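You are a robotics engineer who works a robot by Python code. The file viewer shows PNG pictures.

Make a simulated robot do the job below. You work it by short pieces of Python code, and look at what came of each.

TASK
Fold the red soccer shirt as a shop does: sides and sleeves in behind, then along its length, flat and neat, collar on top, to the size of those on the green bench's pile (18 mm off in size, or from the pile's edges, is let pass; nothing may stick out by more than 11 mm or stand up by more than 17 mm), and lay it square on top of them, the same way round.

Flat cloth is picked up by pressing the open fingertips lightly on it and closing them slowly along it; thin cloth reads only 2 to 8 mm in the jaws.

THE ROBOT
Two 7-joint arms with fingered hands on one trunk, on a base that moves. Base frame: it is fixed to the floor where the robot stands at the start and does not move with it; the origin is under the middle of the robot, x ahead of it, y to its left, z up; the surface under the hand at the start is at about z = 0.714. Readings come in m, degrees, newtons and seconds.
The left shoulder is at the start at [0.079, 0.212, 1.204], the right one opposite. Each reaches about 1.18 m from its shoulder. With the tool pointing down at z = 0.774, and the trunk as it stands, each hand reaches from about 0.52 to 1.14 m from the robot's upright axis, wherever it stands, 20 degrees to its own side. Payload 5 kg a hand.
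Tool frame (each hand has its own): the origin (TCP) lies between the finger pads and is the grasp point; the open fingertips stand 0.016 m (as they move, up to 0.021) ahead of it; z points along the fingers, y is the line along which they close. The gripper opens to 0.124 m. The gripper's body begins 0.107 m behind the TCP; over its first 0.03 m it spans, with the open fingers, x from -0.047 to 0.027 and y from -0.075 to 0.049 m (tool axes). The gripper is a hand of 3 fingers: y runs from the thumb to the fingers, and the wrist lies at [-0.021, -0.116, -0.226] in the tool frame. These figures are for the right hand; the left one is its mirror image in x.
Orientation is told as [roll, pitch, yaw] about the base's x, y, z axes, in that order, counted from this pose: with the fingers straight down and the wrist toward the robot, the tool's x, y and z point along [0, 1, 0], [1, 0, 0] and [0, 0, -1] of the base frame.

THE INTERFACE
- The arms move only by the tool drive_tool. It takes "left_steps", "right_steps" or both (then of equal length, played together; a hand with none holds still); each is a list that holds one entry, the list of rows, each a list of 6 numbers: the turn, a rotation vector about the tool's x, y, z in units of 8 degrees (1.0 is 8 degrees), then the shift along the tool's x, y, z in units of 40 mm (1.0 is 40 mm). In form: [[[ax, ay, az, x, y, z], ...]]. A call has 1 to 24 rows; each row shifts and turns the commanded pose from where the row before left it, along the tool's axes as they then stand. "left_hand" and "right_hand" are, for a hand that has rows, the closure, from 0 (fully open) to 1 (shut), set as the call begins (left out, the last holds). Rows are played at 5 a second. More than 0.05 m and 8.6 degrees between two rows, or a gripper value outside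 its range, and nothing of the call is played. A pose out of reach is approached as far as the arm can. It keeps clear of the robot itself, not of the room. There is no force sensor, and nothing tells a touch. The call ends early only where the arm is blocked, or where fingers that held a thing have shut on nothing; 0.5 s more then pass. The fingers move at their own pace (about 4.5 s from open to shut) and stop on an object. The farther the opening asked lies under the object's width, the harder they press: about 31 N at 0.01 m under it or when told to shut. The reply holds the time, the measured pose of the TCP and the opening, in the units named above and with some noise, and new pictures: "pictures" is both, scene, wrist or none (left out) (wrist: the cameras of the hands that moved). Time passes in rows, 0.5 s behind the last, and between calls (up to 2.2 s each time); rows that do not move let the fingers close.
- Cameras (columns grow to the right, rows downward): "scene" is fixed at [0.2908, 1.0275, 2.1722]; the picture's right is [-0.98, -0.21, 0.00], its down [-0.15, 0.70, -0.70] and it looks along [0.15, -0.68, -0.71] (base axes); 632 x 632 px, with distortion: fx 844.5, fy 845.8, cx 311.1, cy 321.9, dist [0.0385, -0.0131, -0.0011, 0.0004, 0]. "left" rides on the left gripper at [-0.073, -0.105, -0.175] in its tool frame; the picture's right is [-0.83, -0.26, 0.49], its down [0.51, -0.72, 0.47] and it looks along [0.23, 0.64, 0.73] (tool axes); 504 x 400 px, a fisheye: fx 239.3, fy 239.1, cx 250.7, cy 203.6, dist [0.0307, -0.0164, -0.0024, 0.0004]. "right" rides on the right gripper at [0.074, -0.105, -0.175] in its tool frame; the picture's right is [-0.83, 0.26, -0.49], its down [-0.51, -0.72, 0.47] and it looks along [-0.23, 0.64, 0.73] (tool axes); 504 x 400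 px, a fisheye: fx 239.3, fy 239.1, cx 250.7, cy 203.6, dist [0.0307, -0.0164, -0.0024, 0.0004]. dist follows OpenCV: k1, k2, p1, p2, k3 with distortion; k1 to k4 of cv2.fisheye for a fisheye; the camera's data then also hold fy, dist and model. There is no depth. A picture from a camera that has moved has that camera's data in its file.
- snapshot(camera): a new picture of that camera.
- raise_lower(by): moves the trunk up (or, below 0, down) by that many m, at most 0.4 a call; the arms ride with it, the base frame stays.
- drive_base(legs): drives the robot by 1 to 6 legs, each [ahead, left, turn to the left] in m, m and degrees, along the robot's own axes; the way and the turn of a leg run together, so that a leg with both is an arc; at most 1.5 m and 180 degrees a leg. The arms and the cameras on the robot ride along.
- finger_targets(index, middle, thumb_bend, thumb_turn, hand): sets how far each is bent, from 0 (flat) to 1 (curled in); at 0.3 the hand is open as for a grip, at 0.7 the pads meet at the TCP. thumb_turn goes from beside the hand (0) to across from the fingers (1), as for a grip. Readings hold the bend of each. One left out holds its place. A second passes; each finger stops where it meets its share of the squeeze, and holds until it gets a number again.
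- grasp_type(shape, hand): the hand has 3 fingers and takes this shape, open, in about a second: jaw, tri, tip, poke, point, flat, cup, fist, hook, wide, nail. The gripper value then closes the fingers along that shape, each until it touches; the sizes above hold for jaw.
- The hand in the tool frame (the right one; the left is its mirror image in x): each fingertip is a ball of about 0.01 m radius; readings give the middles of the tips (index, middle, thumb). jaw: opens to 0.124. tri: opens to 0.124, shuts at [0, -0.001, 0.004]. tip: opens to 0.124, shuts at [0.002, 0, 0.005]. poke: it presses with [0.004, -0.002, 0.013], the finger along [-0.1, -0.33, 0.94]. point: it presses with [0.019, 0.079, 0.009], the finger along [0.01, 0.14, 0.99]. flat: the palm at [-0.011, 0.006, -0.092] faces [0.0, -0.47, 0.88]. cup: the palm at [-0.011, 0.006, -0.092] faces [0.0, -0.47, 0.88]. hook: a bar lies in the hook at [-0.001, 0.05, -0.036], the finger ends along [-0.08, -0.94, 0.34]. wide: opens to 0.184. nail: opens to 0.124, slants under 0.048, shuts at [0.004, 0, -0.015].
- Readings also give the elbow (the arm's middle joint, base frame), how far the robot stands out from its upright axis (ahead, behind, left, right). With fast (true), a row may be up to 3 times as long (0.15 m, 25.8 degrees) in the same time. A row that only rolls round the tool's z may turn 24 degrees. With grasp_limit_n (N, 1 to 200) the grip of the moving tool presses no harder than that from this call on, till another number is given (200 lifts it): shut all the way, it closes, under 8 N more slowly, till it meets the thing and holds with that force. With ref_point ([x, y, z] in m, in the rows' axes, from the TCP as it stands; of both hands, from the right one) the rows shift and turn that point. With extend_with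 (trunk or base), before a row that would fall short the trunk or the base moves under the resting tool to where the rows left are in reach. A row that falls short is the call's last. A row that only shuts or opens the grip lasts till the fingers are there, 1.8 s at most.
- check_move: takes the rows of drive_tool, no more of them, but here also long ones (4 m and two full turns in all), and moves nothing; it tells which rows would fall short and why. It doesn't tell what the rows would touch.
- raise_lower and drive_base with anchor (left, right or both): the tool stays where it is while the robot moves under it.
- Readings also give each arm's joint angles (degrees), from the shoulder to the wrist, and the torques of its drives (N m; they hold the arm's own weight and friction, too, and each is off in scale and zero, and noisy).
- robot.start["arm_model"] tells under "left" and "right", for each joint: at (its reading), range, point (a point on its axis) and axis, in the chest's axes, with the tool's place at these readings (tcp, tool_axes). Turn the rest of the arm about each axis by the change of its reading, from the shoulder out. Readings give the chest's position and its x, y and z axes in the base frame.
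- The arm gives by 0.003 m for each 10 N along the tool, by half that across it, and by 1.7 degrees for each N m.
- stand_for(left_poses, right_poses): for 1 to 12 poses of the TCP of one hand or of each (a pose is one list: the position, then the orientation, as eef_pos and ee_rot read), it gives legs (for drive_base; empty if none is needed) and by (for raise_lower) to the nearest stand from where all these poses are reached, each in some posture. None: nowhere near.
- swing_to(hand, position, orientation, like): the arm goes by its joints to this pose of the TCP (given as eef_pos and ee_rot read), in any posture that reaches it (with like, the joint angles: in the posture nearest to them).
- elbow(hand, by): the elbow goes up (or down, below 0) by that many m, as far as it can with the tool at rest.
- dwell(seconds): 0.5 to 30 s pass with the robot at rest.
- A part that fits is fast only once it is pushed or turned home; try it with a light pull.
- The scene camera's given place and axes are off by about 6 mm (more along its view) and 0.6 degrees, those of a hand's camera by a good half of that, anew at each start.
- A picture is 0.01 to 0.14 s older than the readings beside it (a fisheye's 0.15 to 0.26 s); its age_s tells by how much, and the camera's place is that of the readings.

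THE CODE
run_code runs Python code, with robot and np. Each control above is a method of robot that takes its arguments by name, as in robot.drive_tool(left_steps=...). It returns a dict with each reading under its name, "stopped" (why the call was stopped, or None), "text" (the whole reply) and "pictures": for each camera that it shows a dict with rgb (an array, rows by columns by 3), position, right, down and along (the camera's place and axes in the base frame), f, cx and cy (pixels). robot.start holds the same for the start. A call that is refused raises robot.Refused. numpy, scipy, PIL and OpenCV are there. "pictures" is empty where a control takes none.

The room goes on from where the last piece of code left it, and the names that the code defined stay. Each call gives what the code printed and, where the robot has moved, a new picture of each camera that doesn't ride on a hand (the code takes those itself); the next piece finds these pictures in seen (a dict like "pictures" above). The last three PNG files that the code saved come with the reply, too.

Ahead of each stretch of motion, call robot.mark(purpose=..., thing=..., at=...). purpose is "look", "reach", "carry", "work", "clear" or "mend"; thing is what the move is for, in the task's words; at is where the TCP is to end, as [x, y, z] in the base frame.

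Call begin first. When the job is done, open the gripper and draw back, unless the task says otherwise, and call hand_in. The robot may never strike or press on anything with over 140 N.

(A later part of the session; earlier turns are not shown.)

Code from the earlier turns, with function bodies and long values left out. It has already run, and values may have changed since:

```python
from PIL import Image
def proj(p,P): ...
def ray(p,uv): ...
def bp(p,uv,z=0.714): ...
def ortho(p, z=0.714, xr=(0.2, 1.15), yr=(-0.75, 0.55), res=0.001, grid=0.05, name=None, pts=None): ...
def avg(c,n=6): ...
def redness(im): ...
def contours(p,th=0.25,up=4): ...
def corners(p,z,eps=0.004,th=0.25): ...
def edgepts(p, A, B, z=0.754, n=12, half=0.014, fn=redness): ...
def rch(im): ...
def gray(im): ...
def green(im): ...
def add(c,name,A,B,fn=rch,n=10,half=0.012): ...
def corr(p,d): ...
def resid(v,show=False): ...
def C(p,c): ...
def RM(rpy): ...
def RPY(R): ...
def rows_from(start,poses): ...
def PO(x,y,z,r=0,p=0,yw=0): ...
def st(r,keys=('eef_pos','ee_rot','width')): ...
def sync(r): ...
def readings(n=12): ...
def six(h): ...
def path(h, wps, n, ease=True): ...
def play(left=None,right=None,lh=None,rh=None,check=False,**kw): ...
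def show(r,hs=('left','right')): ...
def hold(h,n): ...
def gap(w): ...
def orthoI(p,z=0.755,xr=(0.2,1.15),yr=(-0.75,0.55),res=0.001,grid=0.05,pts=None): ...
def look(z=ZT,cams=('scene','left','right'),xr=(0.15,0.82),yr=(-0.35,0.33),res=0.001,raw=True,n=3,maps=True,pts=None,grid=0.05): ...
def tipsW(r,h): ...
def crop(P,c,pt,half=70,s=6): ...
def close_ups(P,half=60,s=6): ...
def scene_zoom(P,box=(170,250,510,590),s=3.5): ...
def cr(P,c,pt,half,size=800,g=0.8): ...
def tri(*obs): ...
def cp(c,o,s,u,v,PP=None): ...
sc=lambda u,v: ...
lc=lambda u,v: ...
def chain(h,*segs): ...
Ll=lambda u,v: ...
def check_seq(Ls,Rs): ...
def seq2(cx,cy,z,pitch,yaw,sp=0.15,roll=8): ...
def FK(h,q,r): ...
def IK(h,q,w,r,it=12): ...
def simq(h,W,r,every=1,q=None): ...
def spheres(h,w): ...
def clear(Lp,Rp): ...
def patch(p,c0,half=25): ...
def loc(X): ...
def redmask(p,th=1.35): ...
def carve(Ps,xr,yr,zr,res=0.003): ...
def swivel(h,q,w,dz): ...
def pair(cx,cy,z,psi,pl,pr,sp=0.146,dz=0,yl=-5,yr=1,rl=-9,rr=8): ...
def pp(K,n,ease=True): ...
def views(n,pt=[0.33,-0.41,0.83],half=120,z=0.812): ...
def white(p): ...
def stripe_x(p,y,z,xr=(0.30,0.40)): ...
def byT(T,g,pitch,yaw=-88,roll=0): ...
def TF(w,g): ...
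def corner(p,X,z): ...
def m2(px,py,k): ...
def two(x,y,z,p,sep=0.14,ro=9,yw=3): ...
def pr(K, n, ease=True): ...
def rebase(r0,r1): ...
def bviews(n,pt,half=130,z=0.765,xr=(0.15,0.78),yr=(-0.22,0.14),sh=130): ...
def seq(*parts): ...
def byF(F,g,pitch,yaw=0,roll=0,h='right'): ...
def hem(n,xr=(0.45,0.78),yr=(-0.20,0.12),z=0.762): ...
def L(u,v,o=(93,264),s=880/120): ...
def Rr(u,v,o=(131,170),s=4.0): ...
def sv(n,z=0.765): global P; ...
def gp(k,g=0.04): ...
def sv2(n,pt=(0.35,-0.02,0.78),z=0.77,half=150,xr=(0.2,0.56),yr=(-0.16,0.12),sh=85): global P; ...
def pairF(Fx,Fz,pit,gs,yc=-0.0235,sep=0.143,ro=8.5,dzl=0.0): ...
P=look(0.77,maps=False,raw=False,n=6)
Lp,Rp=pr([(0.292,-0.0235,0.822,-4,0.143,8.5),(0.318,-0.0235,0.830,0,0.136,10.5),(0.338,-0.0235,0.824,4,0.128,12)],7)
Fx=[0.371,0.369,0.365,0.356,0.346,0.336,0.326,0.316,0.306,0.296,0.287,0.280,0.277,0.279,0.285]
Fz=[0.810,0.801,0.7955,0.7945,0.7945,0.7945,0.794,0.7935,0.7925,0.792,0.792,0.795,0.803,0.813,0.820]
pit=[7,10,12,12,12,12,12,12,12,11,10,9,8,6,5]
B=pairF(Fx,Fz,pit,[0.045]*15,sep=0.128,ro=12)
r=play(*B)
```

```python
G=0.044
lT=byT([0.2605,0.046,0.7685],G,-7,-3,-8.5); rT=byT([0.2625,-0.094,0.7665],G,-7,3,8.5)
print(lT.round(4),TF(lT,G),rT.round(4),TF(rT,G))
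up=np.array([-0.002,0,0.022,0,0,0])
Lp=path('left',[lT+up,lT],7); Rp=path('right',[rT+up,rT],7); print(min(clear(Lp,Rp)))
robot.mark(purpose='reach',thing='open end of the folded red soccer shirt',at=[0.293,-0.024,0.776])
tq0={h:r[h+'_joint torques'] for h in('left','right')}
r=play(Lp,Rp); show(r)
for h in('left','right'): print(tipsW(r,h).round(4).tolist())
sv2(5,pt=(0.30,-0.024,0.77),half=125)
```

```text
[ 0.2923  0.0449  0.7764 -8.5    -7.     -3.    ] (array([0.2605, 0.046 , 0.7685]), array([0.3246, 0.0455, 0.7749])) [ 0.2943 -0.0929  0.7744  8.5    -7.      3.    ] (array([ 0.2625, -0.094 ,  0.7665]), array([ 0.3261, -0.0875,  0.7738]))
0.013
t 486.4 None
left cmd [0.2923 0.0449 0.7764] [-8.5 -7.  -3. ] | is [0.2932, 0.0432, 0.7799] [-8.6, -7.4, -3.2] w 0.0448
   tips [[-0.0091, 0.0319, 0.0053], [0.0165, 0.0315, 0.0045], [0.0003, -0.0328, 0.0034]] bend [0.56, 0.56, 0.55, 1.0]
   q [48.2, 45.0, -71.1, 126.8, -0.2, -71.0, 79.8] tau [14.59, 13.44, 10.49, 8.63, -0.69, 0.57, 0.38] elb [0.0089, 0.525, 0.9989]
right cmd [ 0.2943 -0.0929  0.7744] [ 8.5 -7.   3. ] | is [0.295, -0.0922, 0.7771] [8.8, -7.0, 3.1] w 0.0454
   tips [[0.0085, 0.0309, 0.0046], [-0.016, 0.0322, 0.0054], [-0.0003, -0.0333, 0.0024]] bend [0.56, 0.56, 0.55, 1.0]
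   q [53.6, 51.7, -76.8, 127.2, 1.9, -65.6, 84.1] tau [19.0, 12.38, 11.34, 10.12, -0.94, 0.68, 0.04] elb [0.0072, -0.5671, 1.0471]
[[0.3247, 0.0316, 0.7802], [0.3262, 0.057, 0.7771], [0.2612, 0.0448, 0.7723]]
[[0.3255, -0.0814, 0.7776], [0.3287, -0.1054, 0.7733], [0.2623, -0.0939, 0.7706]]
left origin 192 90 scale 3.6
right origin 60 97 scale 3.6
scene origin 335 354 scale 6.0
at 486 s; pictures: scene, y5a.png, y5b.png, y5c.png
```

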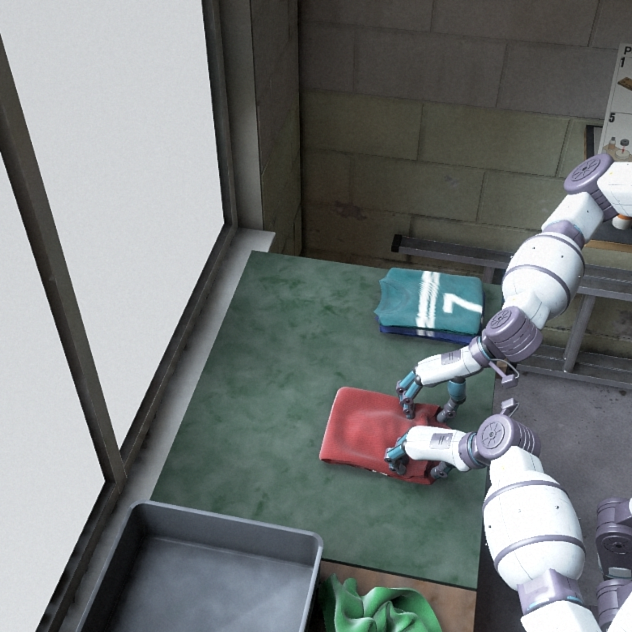

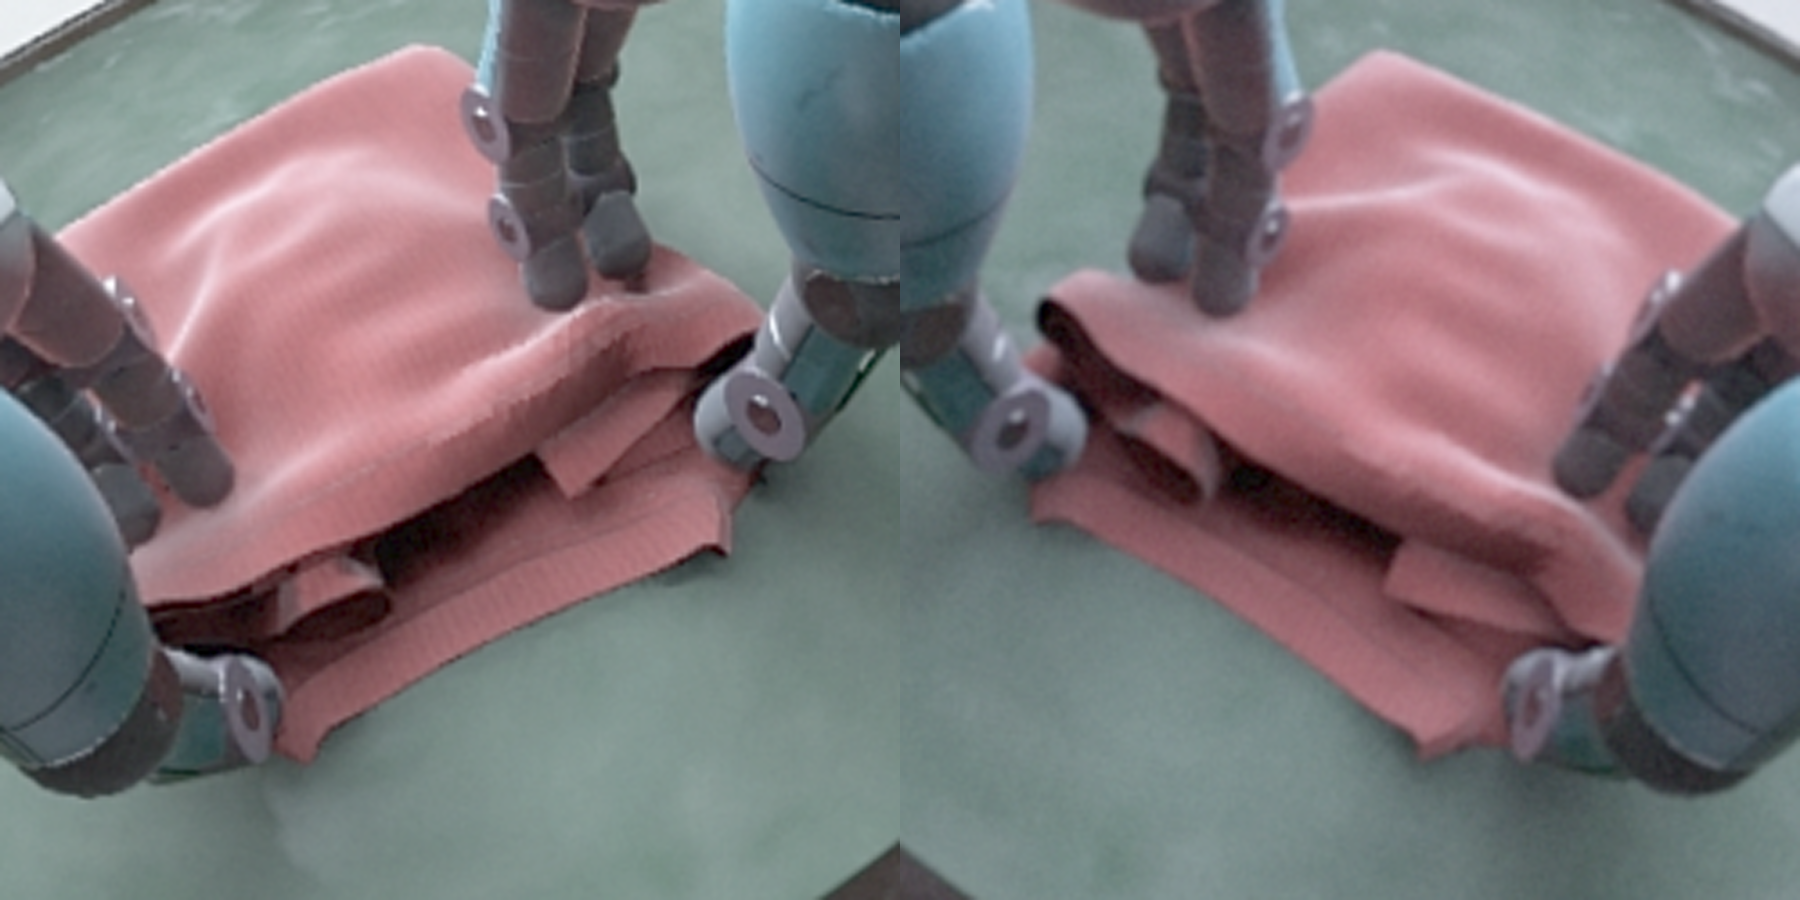

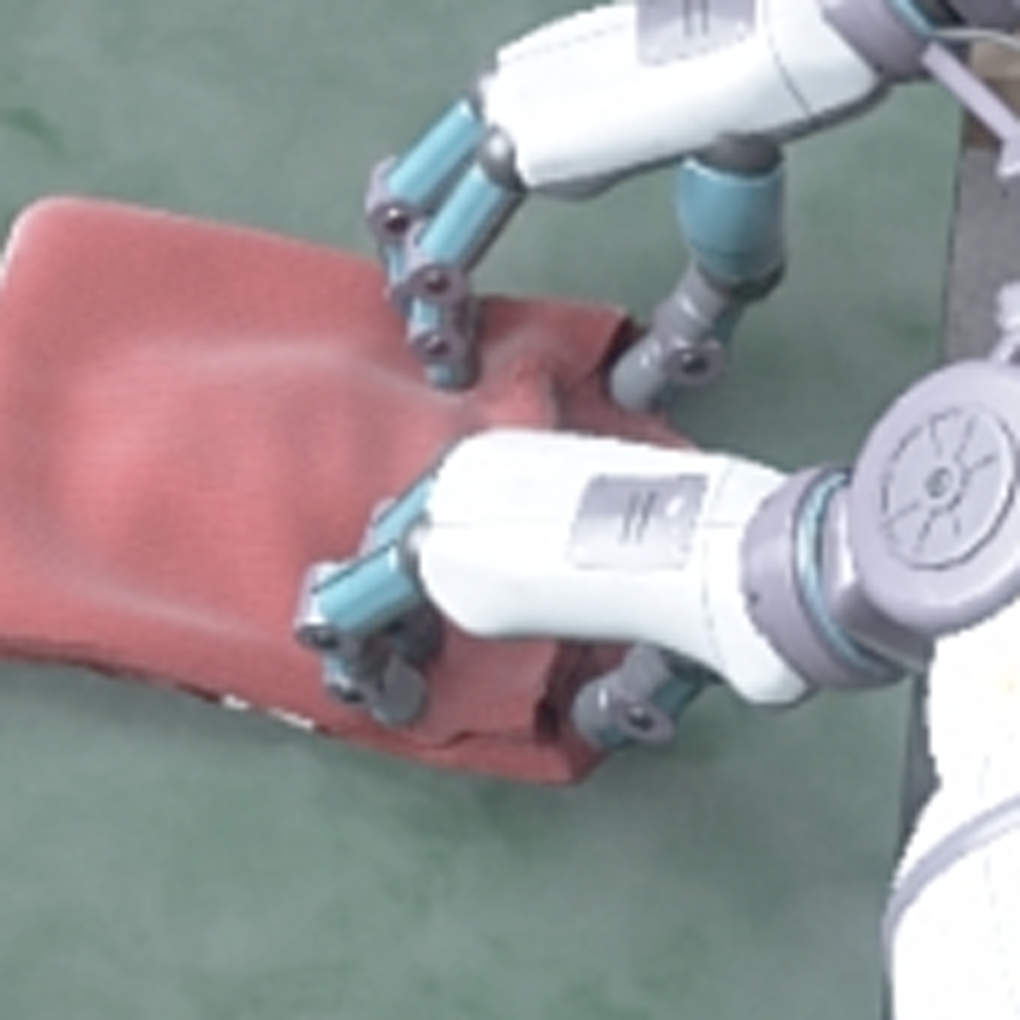

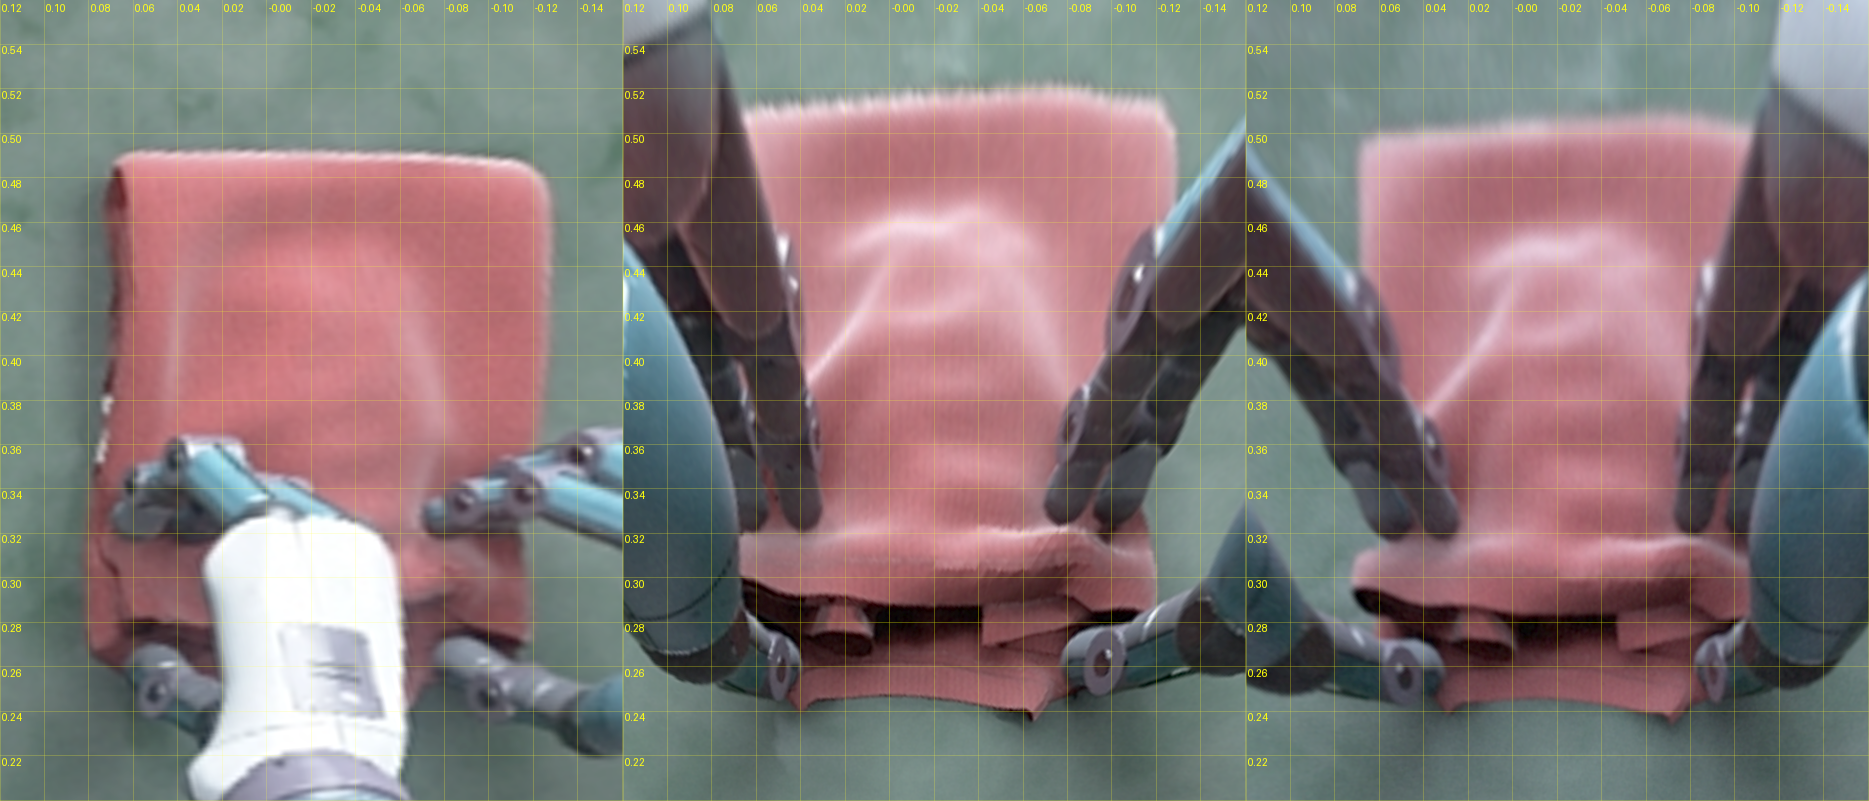

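```python
l1=six('left')+[0,0,-0.0012,0,-2.5,0]; r1=six('right')+[0,0,-0.0010,0,-2.5,0]
r=play(path('left',[l1],2),path('right',[r1],2))
for h in('left','right'): print(tipsW(r,h).round(4).tolist(),r[h+'_joint torques'])
l2=l1+[0.013,0,0.0008,0,-1.5,0]; r2=r1+[0.013,0,0.0008,0,-1.5,0]
Lp=np.vstack([path('left',[l2],7,False),np.tile(l2,(5,1))]); Rp=np.vstack([path('right',[r2],7,False),np.tile(r2,(5,1))])
r=play(Lp,Rp,lh=1.0,rh=1.0); show(r)
sv2(6,pt=(0.30,-0.024,0.77),half=125)
```

```text
[[0.3242, 0.0322, 0.7819], [0.3255, 0.0569, 0.779], [0.2616, 0.0451, 0.7723]] [13.36, 14.29, 10.5, 7.4, -0.7, 0.25, 0.22]
[[0.325, -0.0817, 0.78], [0.3281, -0.1056, 0.7757], [0.2623, -0.0932, 0.7687]] [17.62, 12.45, 9.62, 8.39, -0.68, 0.3, -0.04]
t 490.2 None
left cmd [0.3053 0.0449 0.776 ] [ -8.5 -11.   -3. ] | is [0.3068, 0.0431, 0.781] [-8.5, -11.5, -3.2] w 0.0
   tips [[-0.009, 0.0055, 0.0065], [0.0159, 0.0066, 0.0051], [0.0001, -0.0168, 0.0037]] bend [0.7, 0.71, 0.68, 1.0]
   q [47.2, 44.7, -70.9, 125.8, -5.2, -69.2, 80.6] tau [13.48, 13.84, 9.89, 8.56, -0.55, 0.25, 0.24] elb [0.0051, 0.523, 0.9949]
right cmd [ 0.3073 -0.0929  0.7742] [  8.5 -11.    3. ] | is [0.3084, -0.091, 0.778] [8.9, -11.3, 3.0] w 0.0
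   tips [[0.0082, 0.0069, 0.0052], [-0.0164, 0.0091, 0.0037], [0.0002, -0.0143, 0.0039]] bend [0.7, 0.7, 0.67, 1.0]
   q [52.9, 51.4, -77.2, 126.2, -3.9, -64.0, 86.2] tau [17.56, 15.16, 9.35, 8.71, -0.39, 0.03, 0.02] elb [0.0049, -0.5652, 1.0438]
left origin 199 101 scale 3.6
right origin 54 108 scale 3.6
scene origin 335 354 scale 6.0
at 490 s; pictures: scene, y6a.png, y6b.png, y6c.png
```

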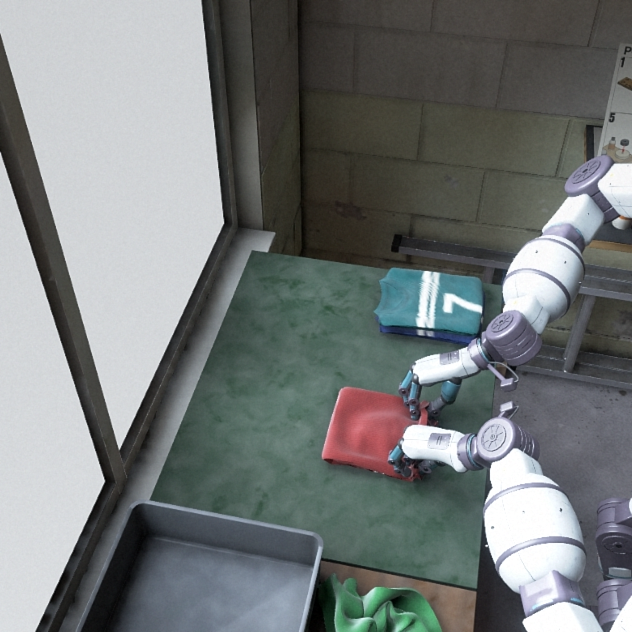

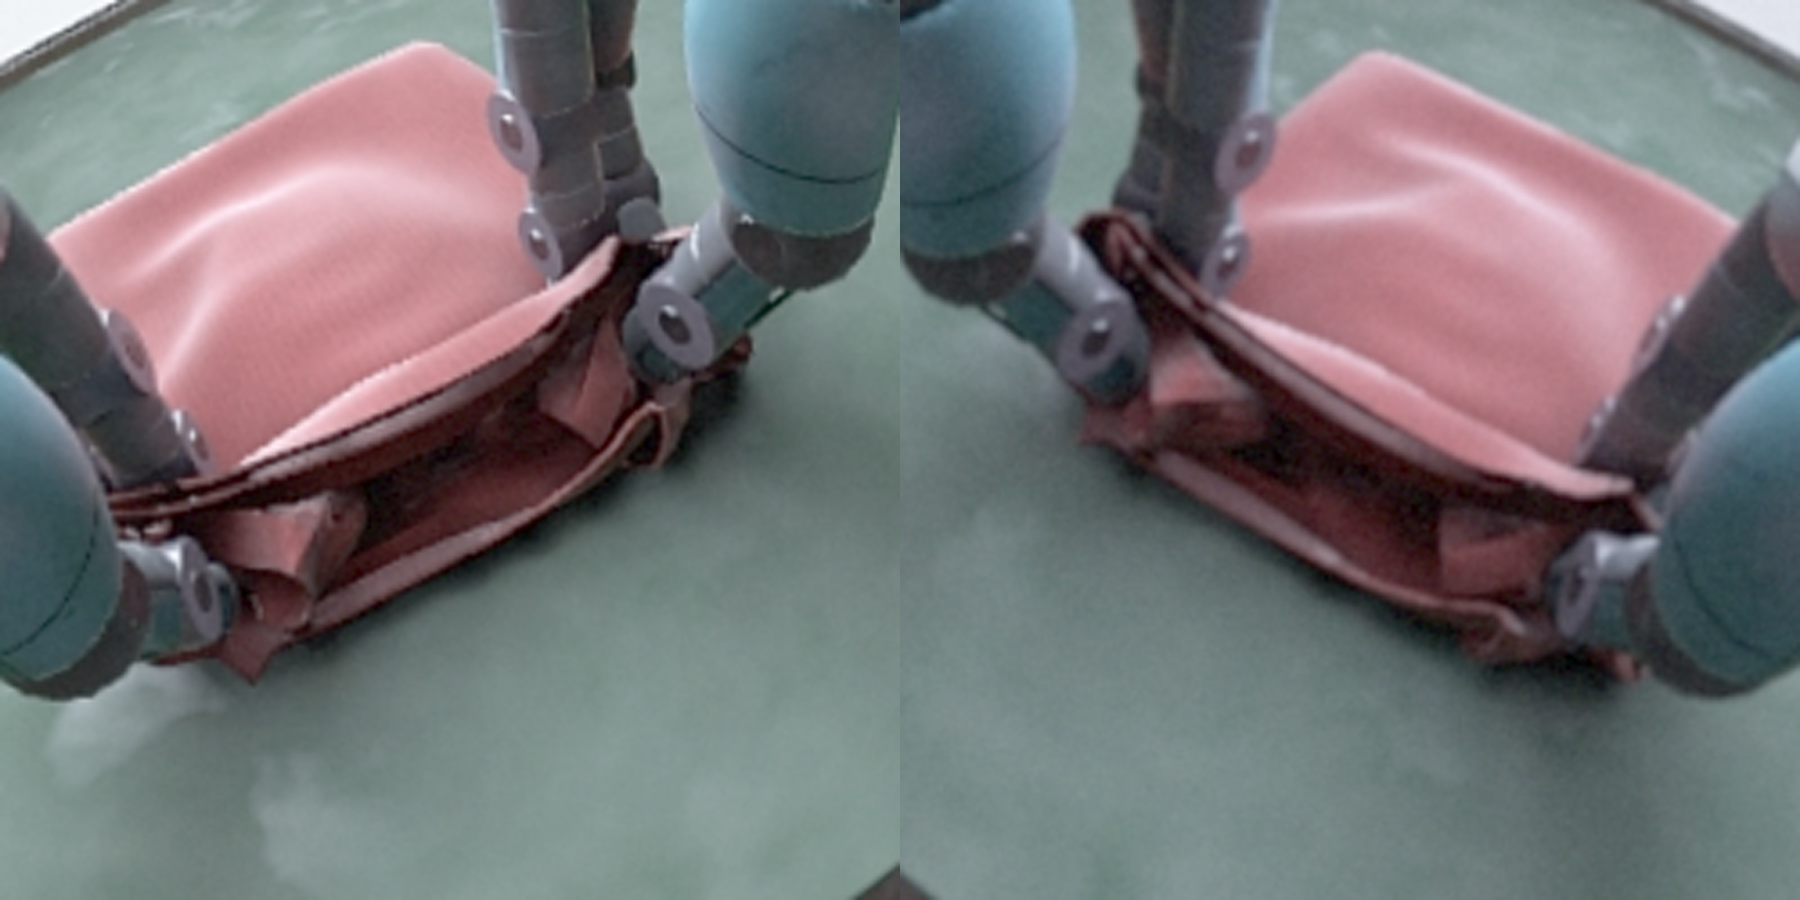

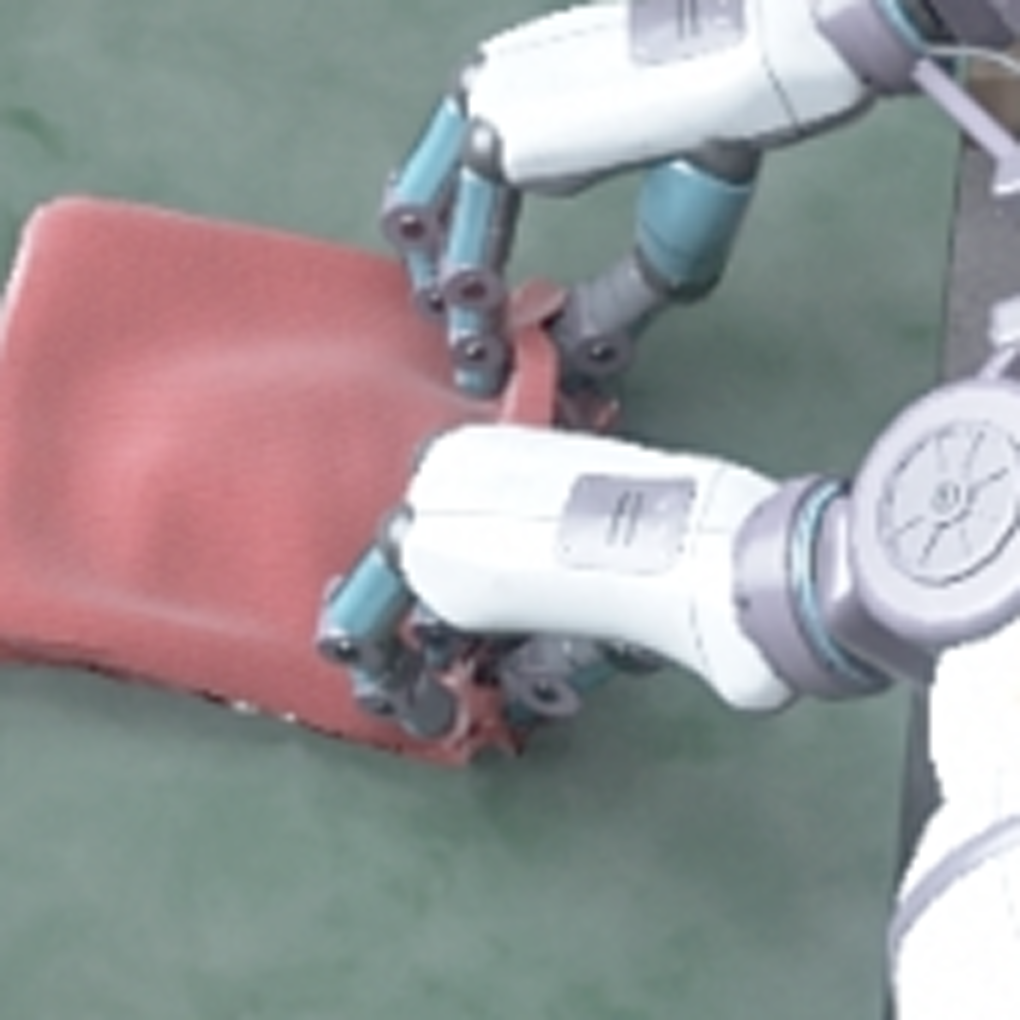

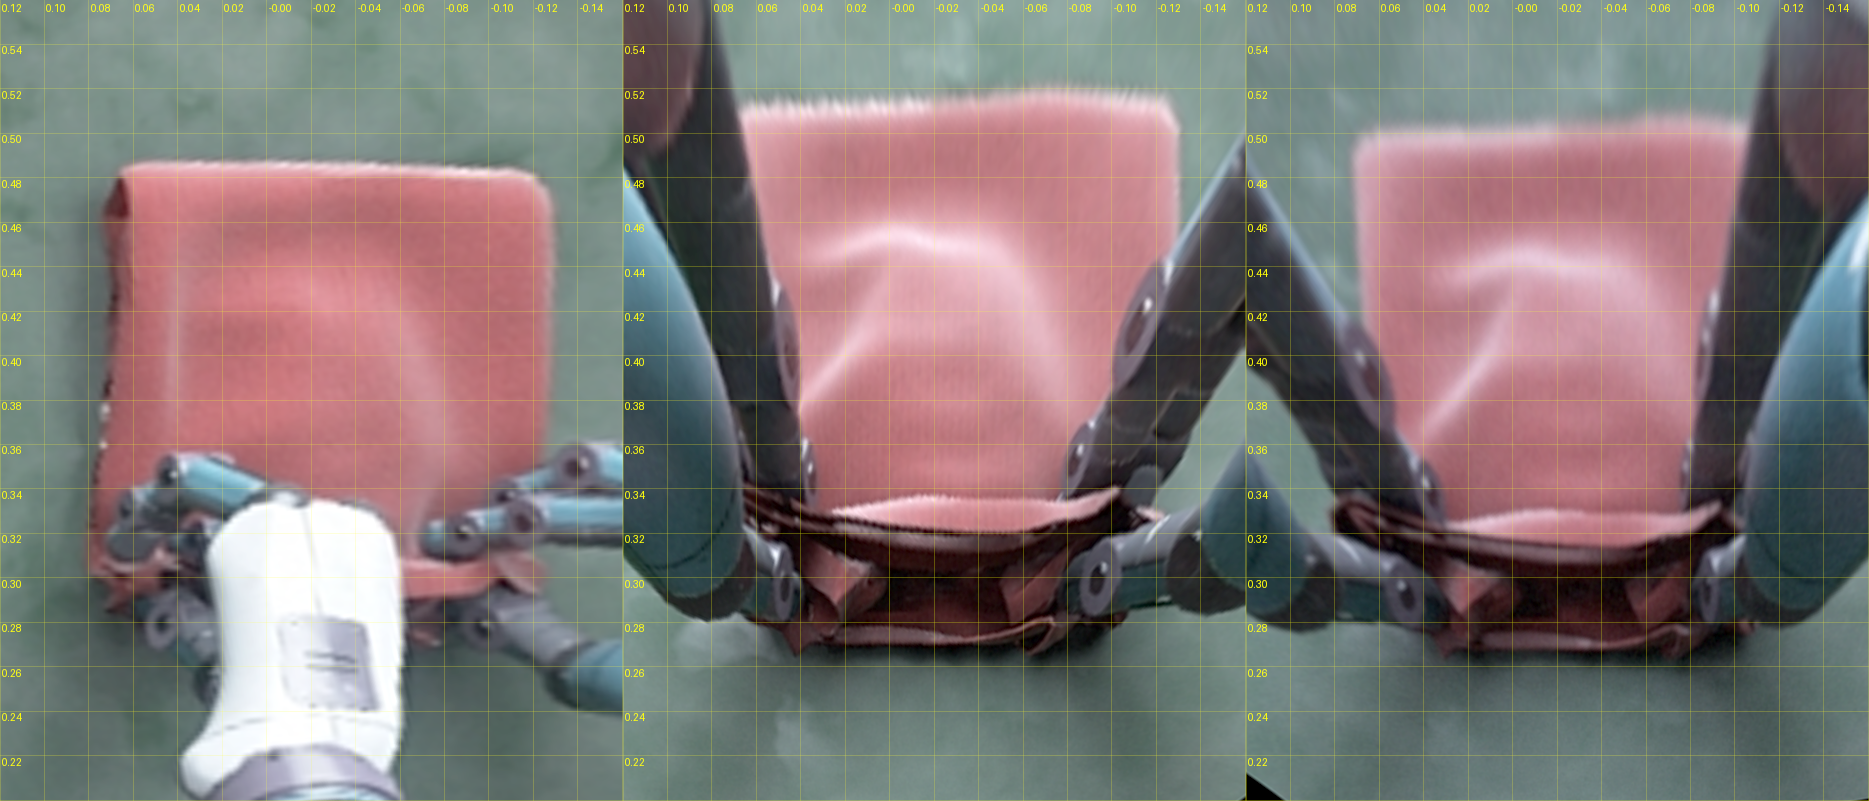

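```python
robot.mark(purpose='carry',thing='folded red soccer shirt',at=[0.40,-0.405,0.84])
Lp,Rp=pr([(0.308,-0.024,0.795,-11,0.138,8.5),(0.314,-0.024,0.820,-11,0.138,8.5)],6)
r=play(Lp,Rp); show(r); sv2(7,pt=(0.31,-0.024,0.79),half=125)
```

```text
t 491.9 None
left cmd [0.314 0.045 0.82 ] [ -8.5 -11.   -3. ] | is [0.3147, 0.0434, 0.8222] [-8.4, -11.2, -3.2] w 0.0
   tips [[-0.009, 0.0055, 0.0065], [0.0159, 0.0066, 0.0051], [0.0001, -0.0168, 0.0037]] bend [0.7, 0.71, 0.68, 1.0]
   q [50.3, 45.2, -69.5, 129.1, -0.6, -72.8, 78.9] tau [17.27, 11.73, 13.5, 9.52, -1.08, 0.48, 0.4] elb [0.0211, 0.5261, 1.0073]
right cmd [ 0.314 -0.093  0.82 ] [  8.5 -11.    3. ] | is [0.315, -0.0925, 0.821] [8.8, -11.1, 2.9] w 0.0
   tips [[0.0075, 0.0075, 0.0059], [-0.0161, 0.0077, 0.0034], [0.0002, -0.0143, 0.0039]] bend [0.69, 0.7, 0.68, 1.0]
   q [55.6, 52.4, -75.2, 129.9, 1.1, -67.2, 83.8] tau [21.8, 12.46, 13.32, 10.7, -1.56, 0.63, 0.15] elb [0.0139, -0.5709, 1.058]
left origin 202 113 scale 3.6
right origin 50 119 scale 3.6
scene origin 331 347 scale 6.0
at 492 s; pictures: scene, y7a.png, y7b.png, y7c.png
```

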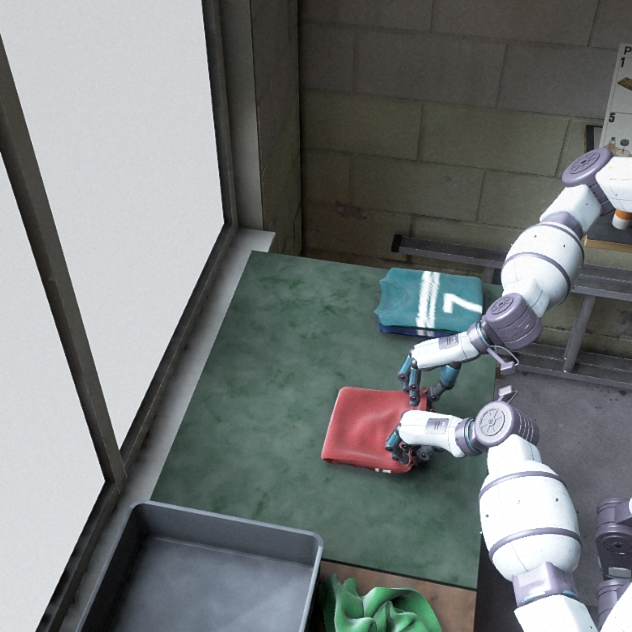

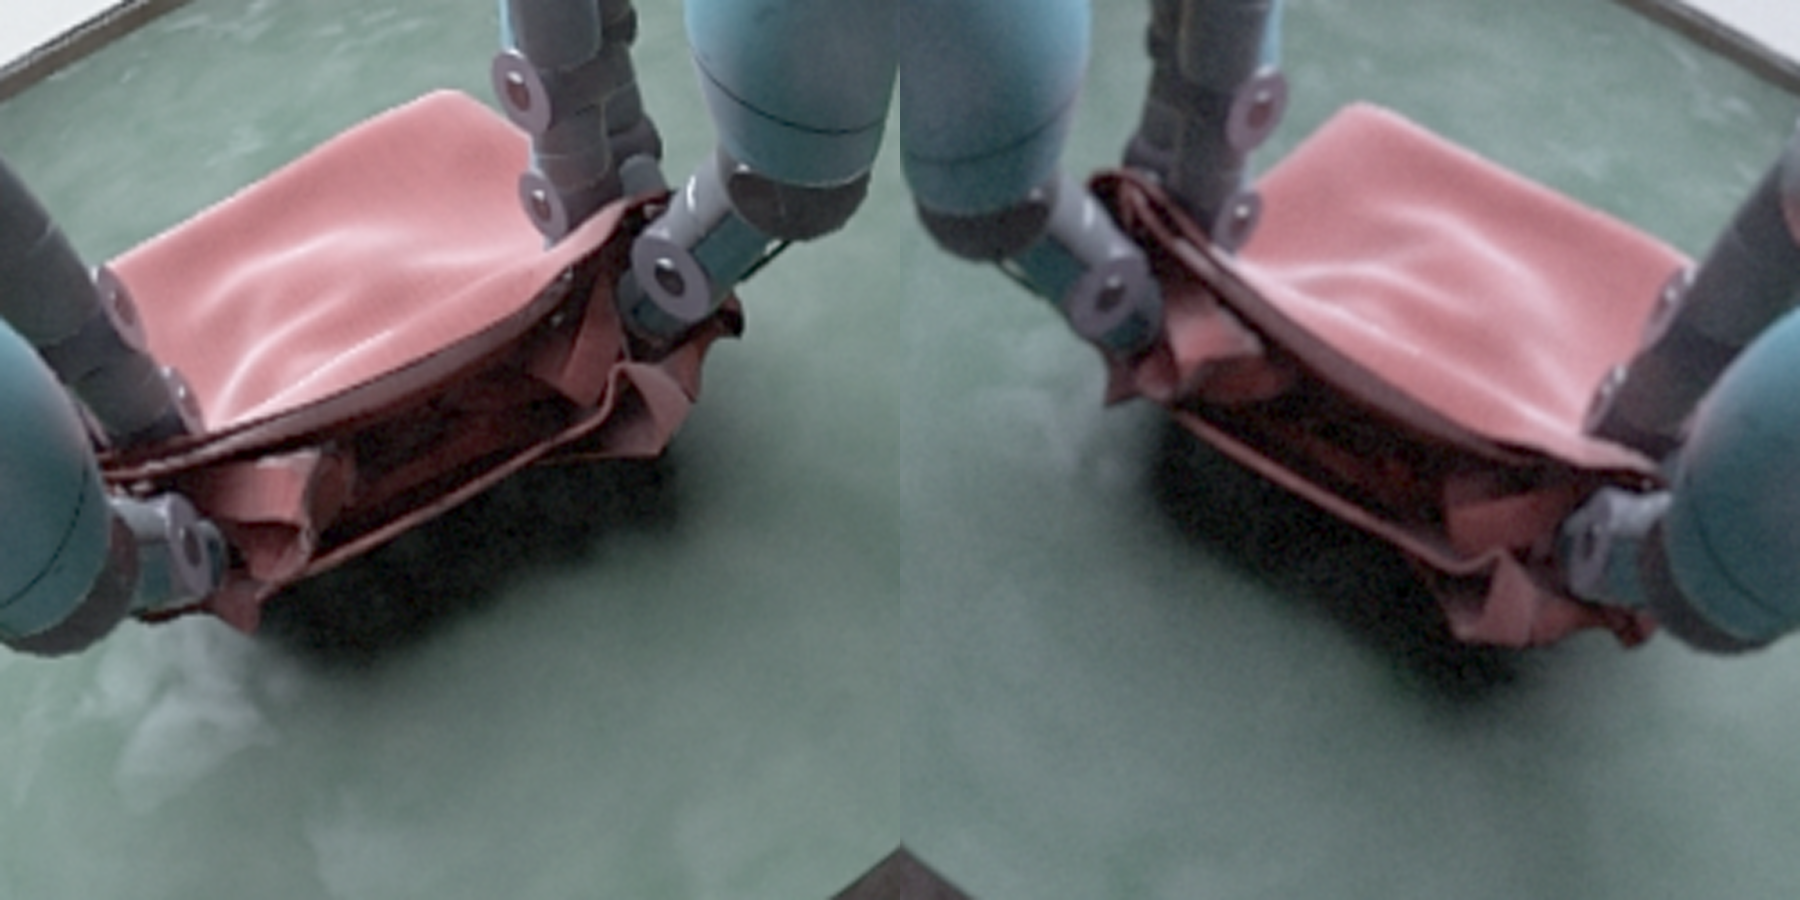

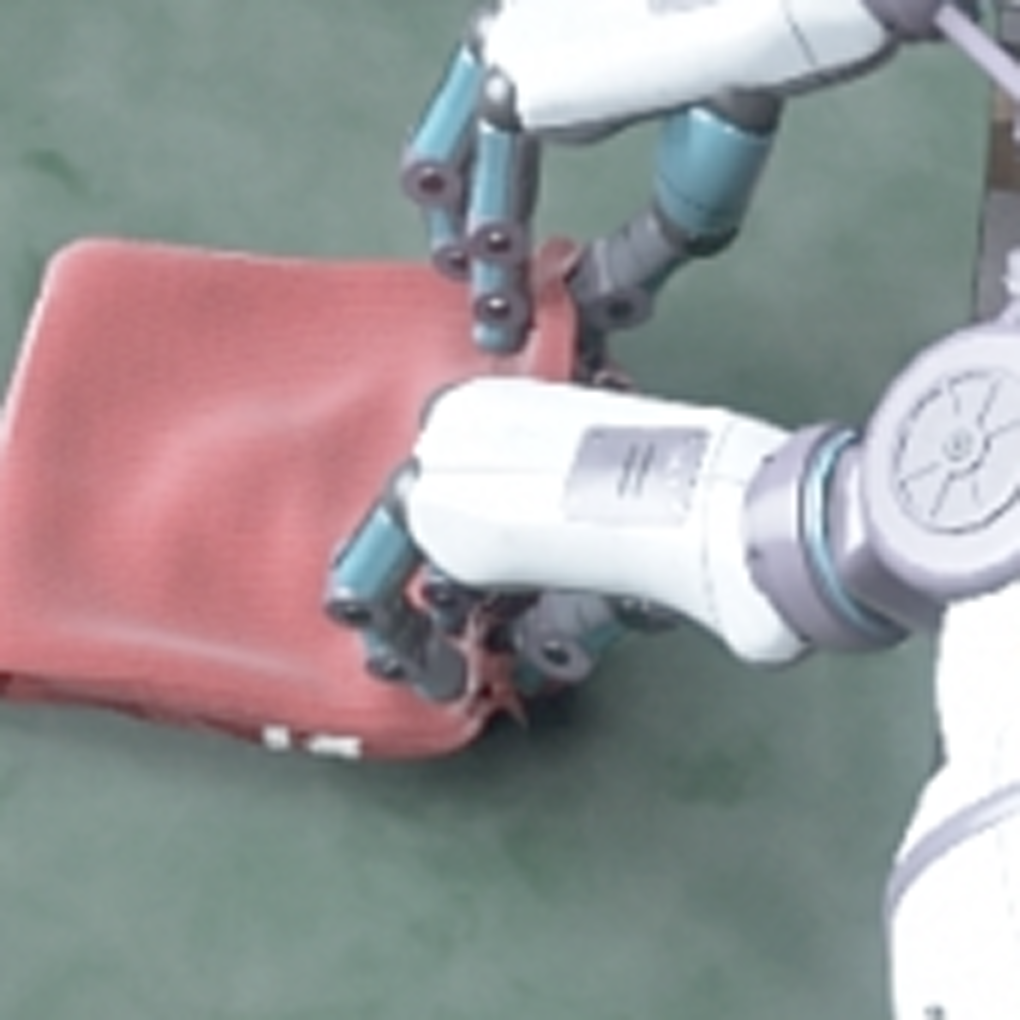

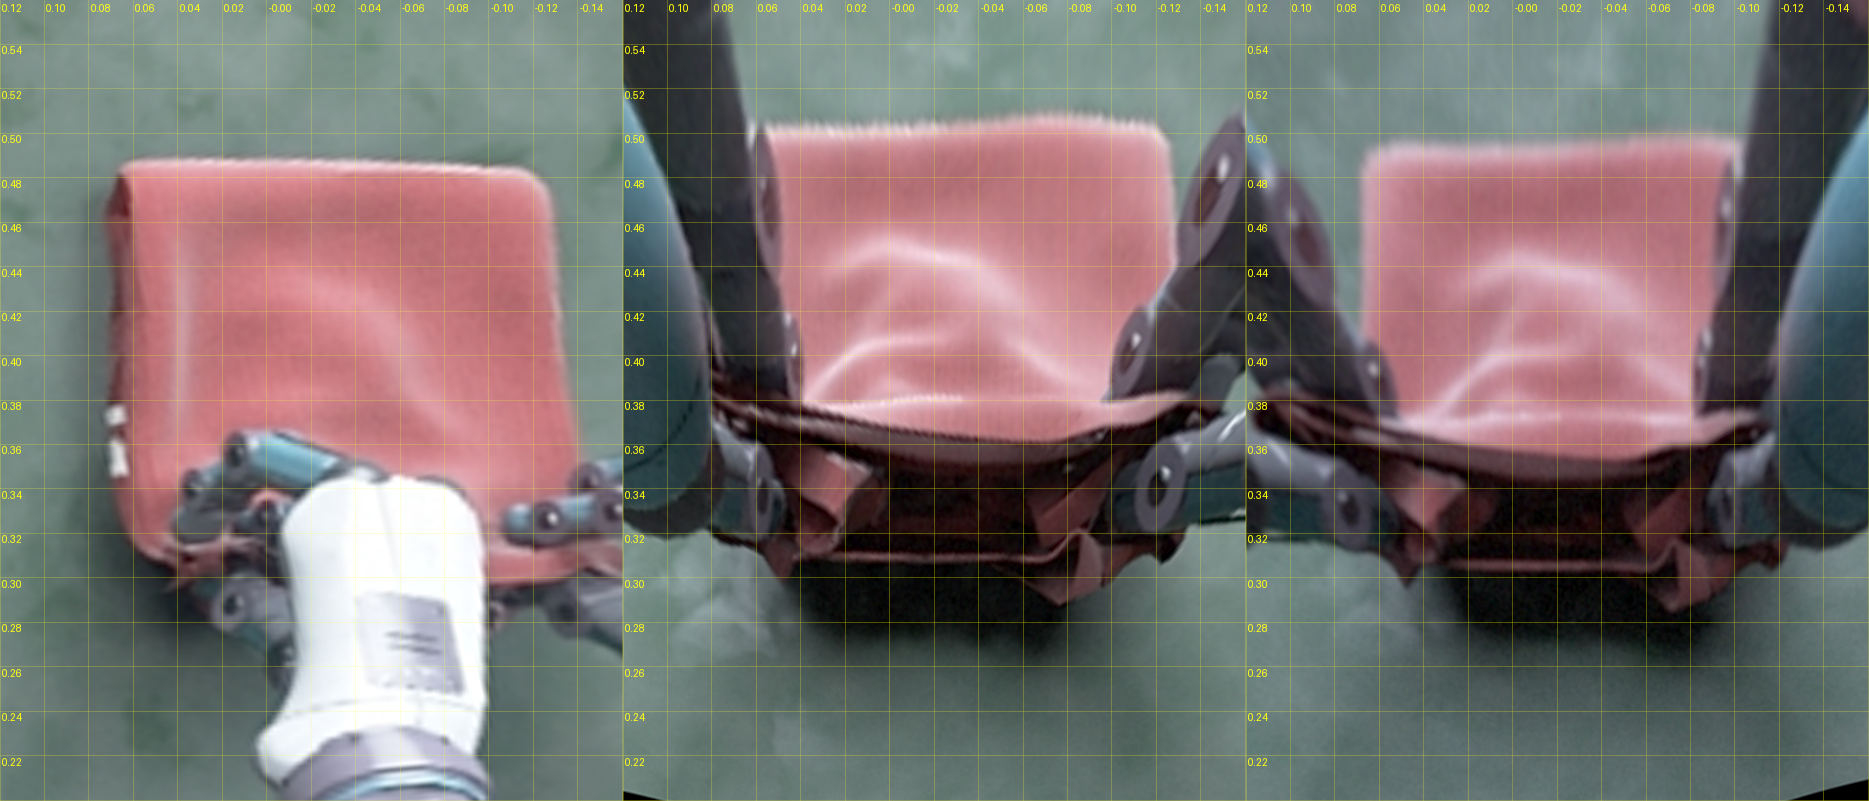

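```python
def twoY(x,y,z,p,sep=0.138,ro=8.5,yaw=0):
    l,rr=two(0,0,z,p,sep,ro); c,s=np.cos(np.radians(yaw)),np.sin(np.radians(yaw)); out=[]
    for w in(l,rr): out.append([x-s*w[1],y+c*w[1],z,w[3],w[4],w[5]+yaw])
    return out
KK=[(0.33,-0.024,0.90,-6),(0.335,-0.04,0.98,0),(0.33,-0.12,1.02,2),(0.29,-0.28,1.025,2),(0.24,-0.405,1.02,2),(0.215,-0.405,0.985,2),(0.26,-0.405,0.965,8),(0.33,-0.405,0.92,18),(0.385,-0.405,0.86,28),(0.40,-0.405,0.845,35)]
Ls=[twoY(*k)[0] for k in KK]; Rs=[twoY(*k)[1] for k in KK]
check_seq(Ls,Rs); simq('left',Ls,r); simq('right',Rs,r)
print(r['text'][-900:])
```

```text
['every row is in reach']
left [ 0.33   0.045  0.9   -8.5   -6.    -3.   ] q [ 58.  45. -65. 133.  16. -81.  75.] e 0.0 elb [0.06 0.52 1.04] wr [0.19 0.11 1.11]
left [ 0.335  0.029  0.98  -8.5    0.    -3.   ] q [ 67.  41. -60. 133.  31. -92.  73.] e 0.0 elb [0.12 0.5  1.06] wr [0.22 0.09 1.2 ]
left [ 0.33  -0.051  1.02  -8.5    2.    -3.   ] q [  72.   29.  -61.  130.   33. -102.   77.] e 0.0 elb [0.18 0.41 1.06] wr [0.22 0.01 1.24]
left [ 0.29  -0.211  1.025 -8.5    2.    -3.   ] q [  75.    8.  -69.  121.   27. -110.   84.] e 0.0 elb [0.23 0.24 1.05] wr [ 0.18 -0.15  1.25]
left [ 0.24  -0.336  1.02  -8.5    2.    -3.   ] q [  76.   -7.  -75.  111.   22. -113.   89.] e 0.0 elb [0.22 0.12 1.06] wr [ 0.13 -0.28  1.24]
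left [ 0.215 -0.336  0.985 -8.5    2.    -3.   ] q [  73.   -6.  -79.  112.   20. -112.   92.] e 0.0 elb [0.21 0.12 1.04] wr [ 0.11 -0.28  1.21]
left [ 0.26  -0.336  0.965 -8.5    8.    -3.   ] q [  73.   -5.  -75.  106.   25. -107.   87.] e 0.0 elb [0.21 0.13 1.03] wr [ 0.18 -0.28  1.2 ]
left [ 0.33  -0.336  0.92  -8.5   18.    -3.   ] q [ 72.  -5. -70.  92.  33. -99.  79.] e 0.0 elb [0.21 0.14 1.03] wr [ 0.29 -0.28  1.16]
left [ 0.385 -0.336  0.86  -8.5   28.    -3.   ] q [ 73.  -7. -66.  74.  40. -92.  70.] e 0.0 elb [0.21 0.12 1.04] wr [ 0.39 -0.28  1.11]
left [ 0.4   -0.336  0.845 -8.5   35.    -3.   ] q [ 73. -10. -64.  65.  45. -92.  65.] e 0.0 elb [0.21 0.1  1.05] wr [ 0.43 -0.28  1.09]
right [ 0.33  -0.093  0.9    8.5   -6.     3.   ] q [ 64.  53. -71. 134.  19. -74.  79.] e 0.0 elb [ 0.05 -0.57  1.09] wr [ 0.19 -0.15  1.11]
right [ 0.335 -0.109  0.98   8.5    0.     3.   ] q [ 73.  54. -66. 135.  37. -80.  74.] e 0.0 elb [ 0.07 -0.58  1.14] wr [ 0.22 -0.17  1.2 ]
right [ 0.33  -0.189  1.02   8.5    2.     3.   ] q [ 75.  66. -61. 136.  49. -75.  68.] e 0.0 elb [ 0.01 -0.64  1.2 ] wr [ 0.23 -0.25  1.24]
right [ 0.29  -0.349  1.025  8.5    2.     3.   ] q [ 70.  91. -60. 135.  62. -53.  53.] e 0.0 elb [-0.15 -0.69  1.31] wr [ 0.18 -0.41  1.25]
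right [ 0.24  -0.474  1.02   8.5    2.     3.   ] q [ 67. 108. -66. 130.  77. -35.  32.] e 0.0 elb [-0.25 -0.68  1.4 ] wr [ 0.13 -0.53  1.24]
right [ 0.215 -0.474  0.985  8.5    2.     3.   ] q [ 66. 109. -71. 132.  71. -29.  36.] e 0.0 elb [-0.26 -0.68  1.4 ] wr [ 0.11 -0.53  1.21]
right [ 0.26  -0.474  0.965  8.5    8.     3.   ] q [ 65. 100. -66. 124.  76. -40.  32.] e 0.0 elb [-0.21 -0.69  1.36] wr [ 0.18 -0.53  1.2 ]
right [ 0.33  -0.474  0.92   8.5   18.     3.   ] q [ 67.  84. -63. 110.  80. -57.  27.] e 0.0 elb [-0.11 -0.69  1.27] wr [ 0.29 -0.53  1.16]
right [ 0.385 -0.474  0.86   8.5   28.     3.   ] q [ 70.  71. -64.  94.  80. -68.  22.] e 0.0 elb [-0.03 -0.65  1.2 ] wr [ 0.39 -0.53  1.11]
right [ 0.4   -0.474  0.845  8.5   35.     3.   ] q [ 72.  65. -65.  86.  82. -75.  19.] e 0.0 elb [ 0.01 -0.63  1.18] wr [ 0.43 -0.53  1.09]
 78.9]
left_joint torques: [17.27, 11.73, 13.5, 9.52, -1.08, 0.48, 0.4]
left_elbow: [0.0211, 0.5261, 1.0073]
right_eef_pos: [0.315, -0.0925, 0.821]
right_ee_rot: [8.8, -11.1, 2.9]
right_width: 0.0
right_shape: jaw
right_bend: [0.69, 0.7, 0.68, 1.0]
right_fingertips: [[0.0075, 0.0075, 0.0059], [-0.0161, 0.0077, 0.0034], [0.0002, -0.0143, 0.0039]]
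right_joint angles: [55.6, 52.4, -75.2, 129.9, 1.1, -67.2, 83.8]
right_joint torques: [21.8, 12.46, 13.32, 10.7, -1.56, 0.63, 0.15]
right_elbow: [0.0139, -0.5709, 1.058]
left joints allow a turn about the tool's z of: [80.0, -70.0]
right joints allow a turn about the tool's z of: [60.0, -80.0]
trunk travel left (down, up): [-0.499, 0.065]
robot x, y, heading: [-0.2281, 0.0009, -0.0]
stands out: [0.6, 0.26, 0.62, 0.65]
chest position: [-0.1958, -0.0002, 1.3184]
chest axes: [[0.9414, -0.0058, -0.3373], [0.0061, 1.0, 0.0], [0.3373, -0.0021, 0.9414]]
at 493 s; pictures: scene
```

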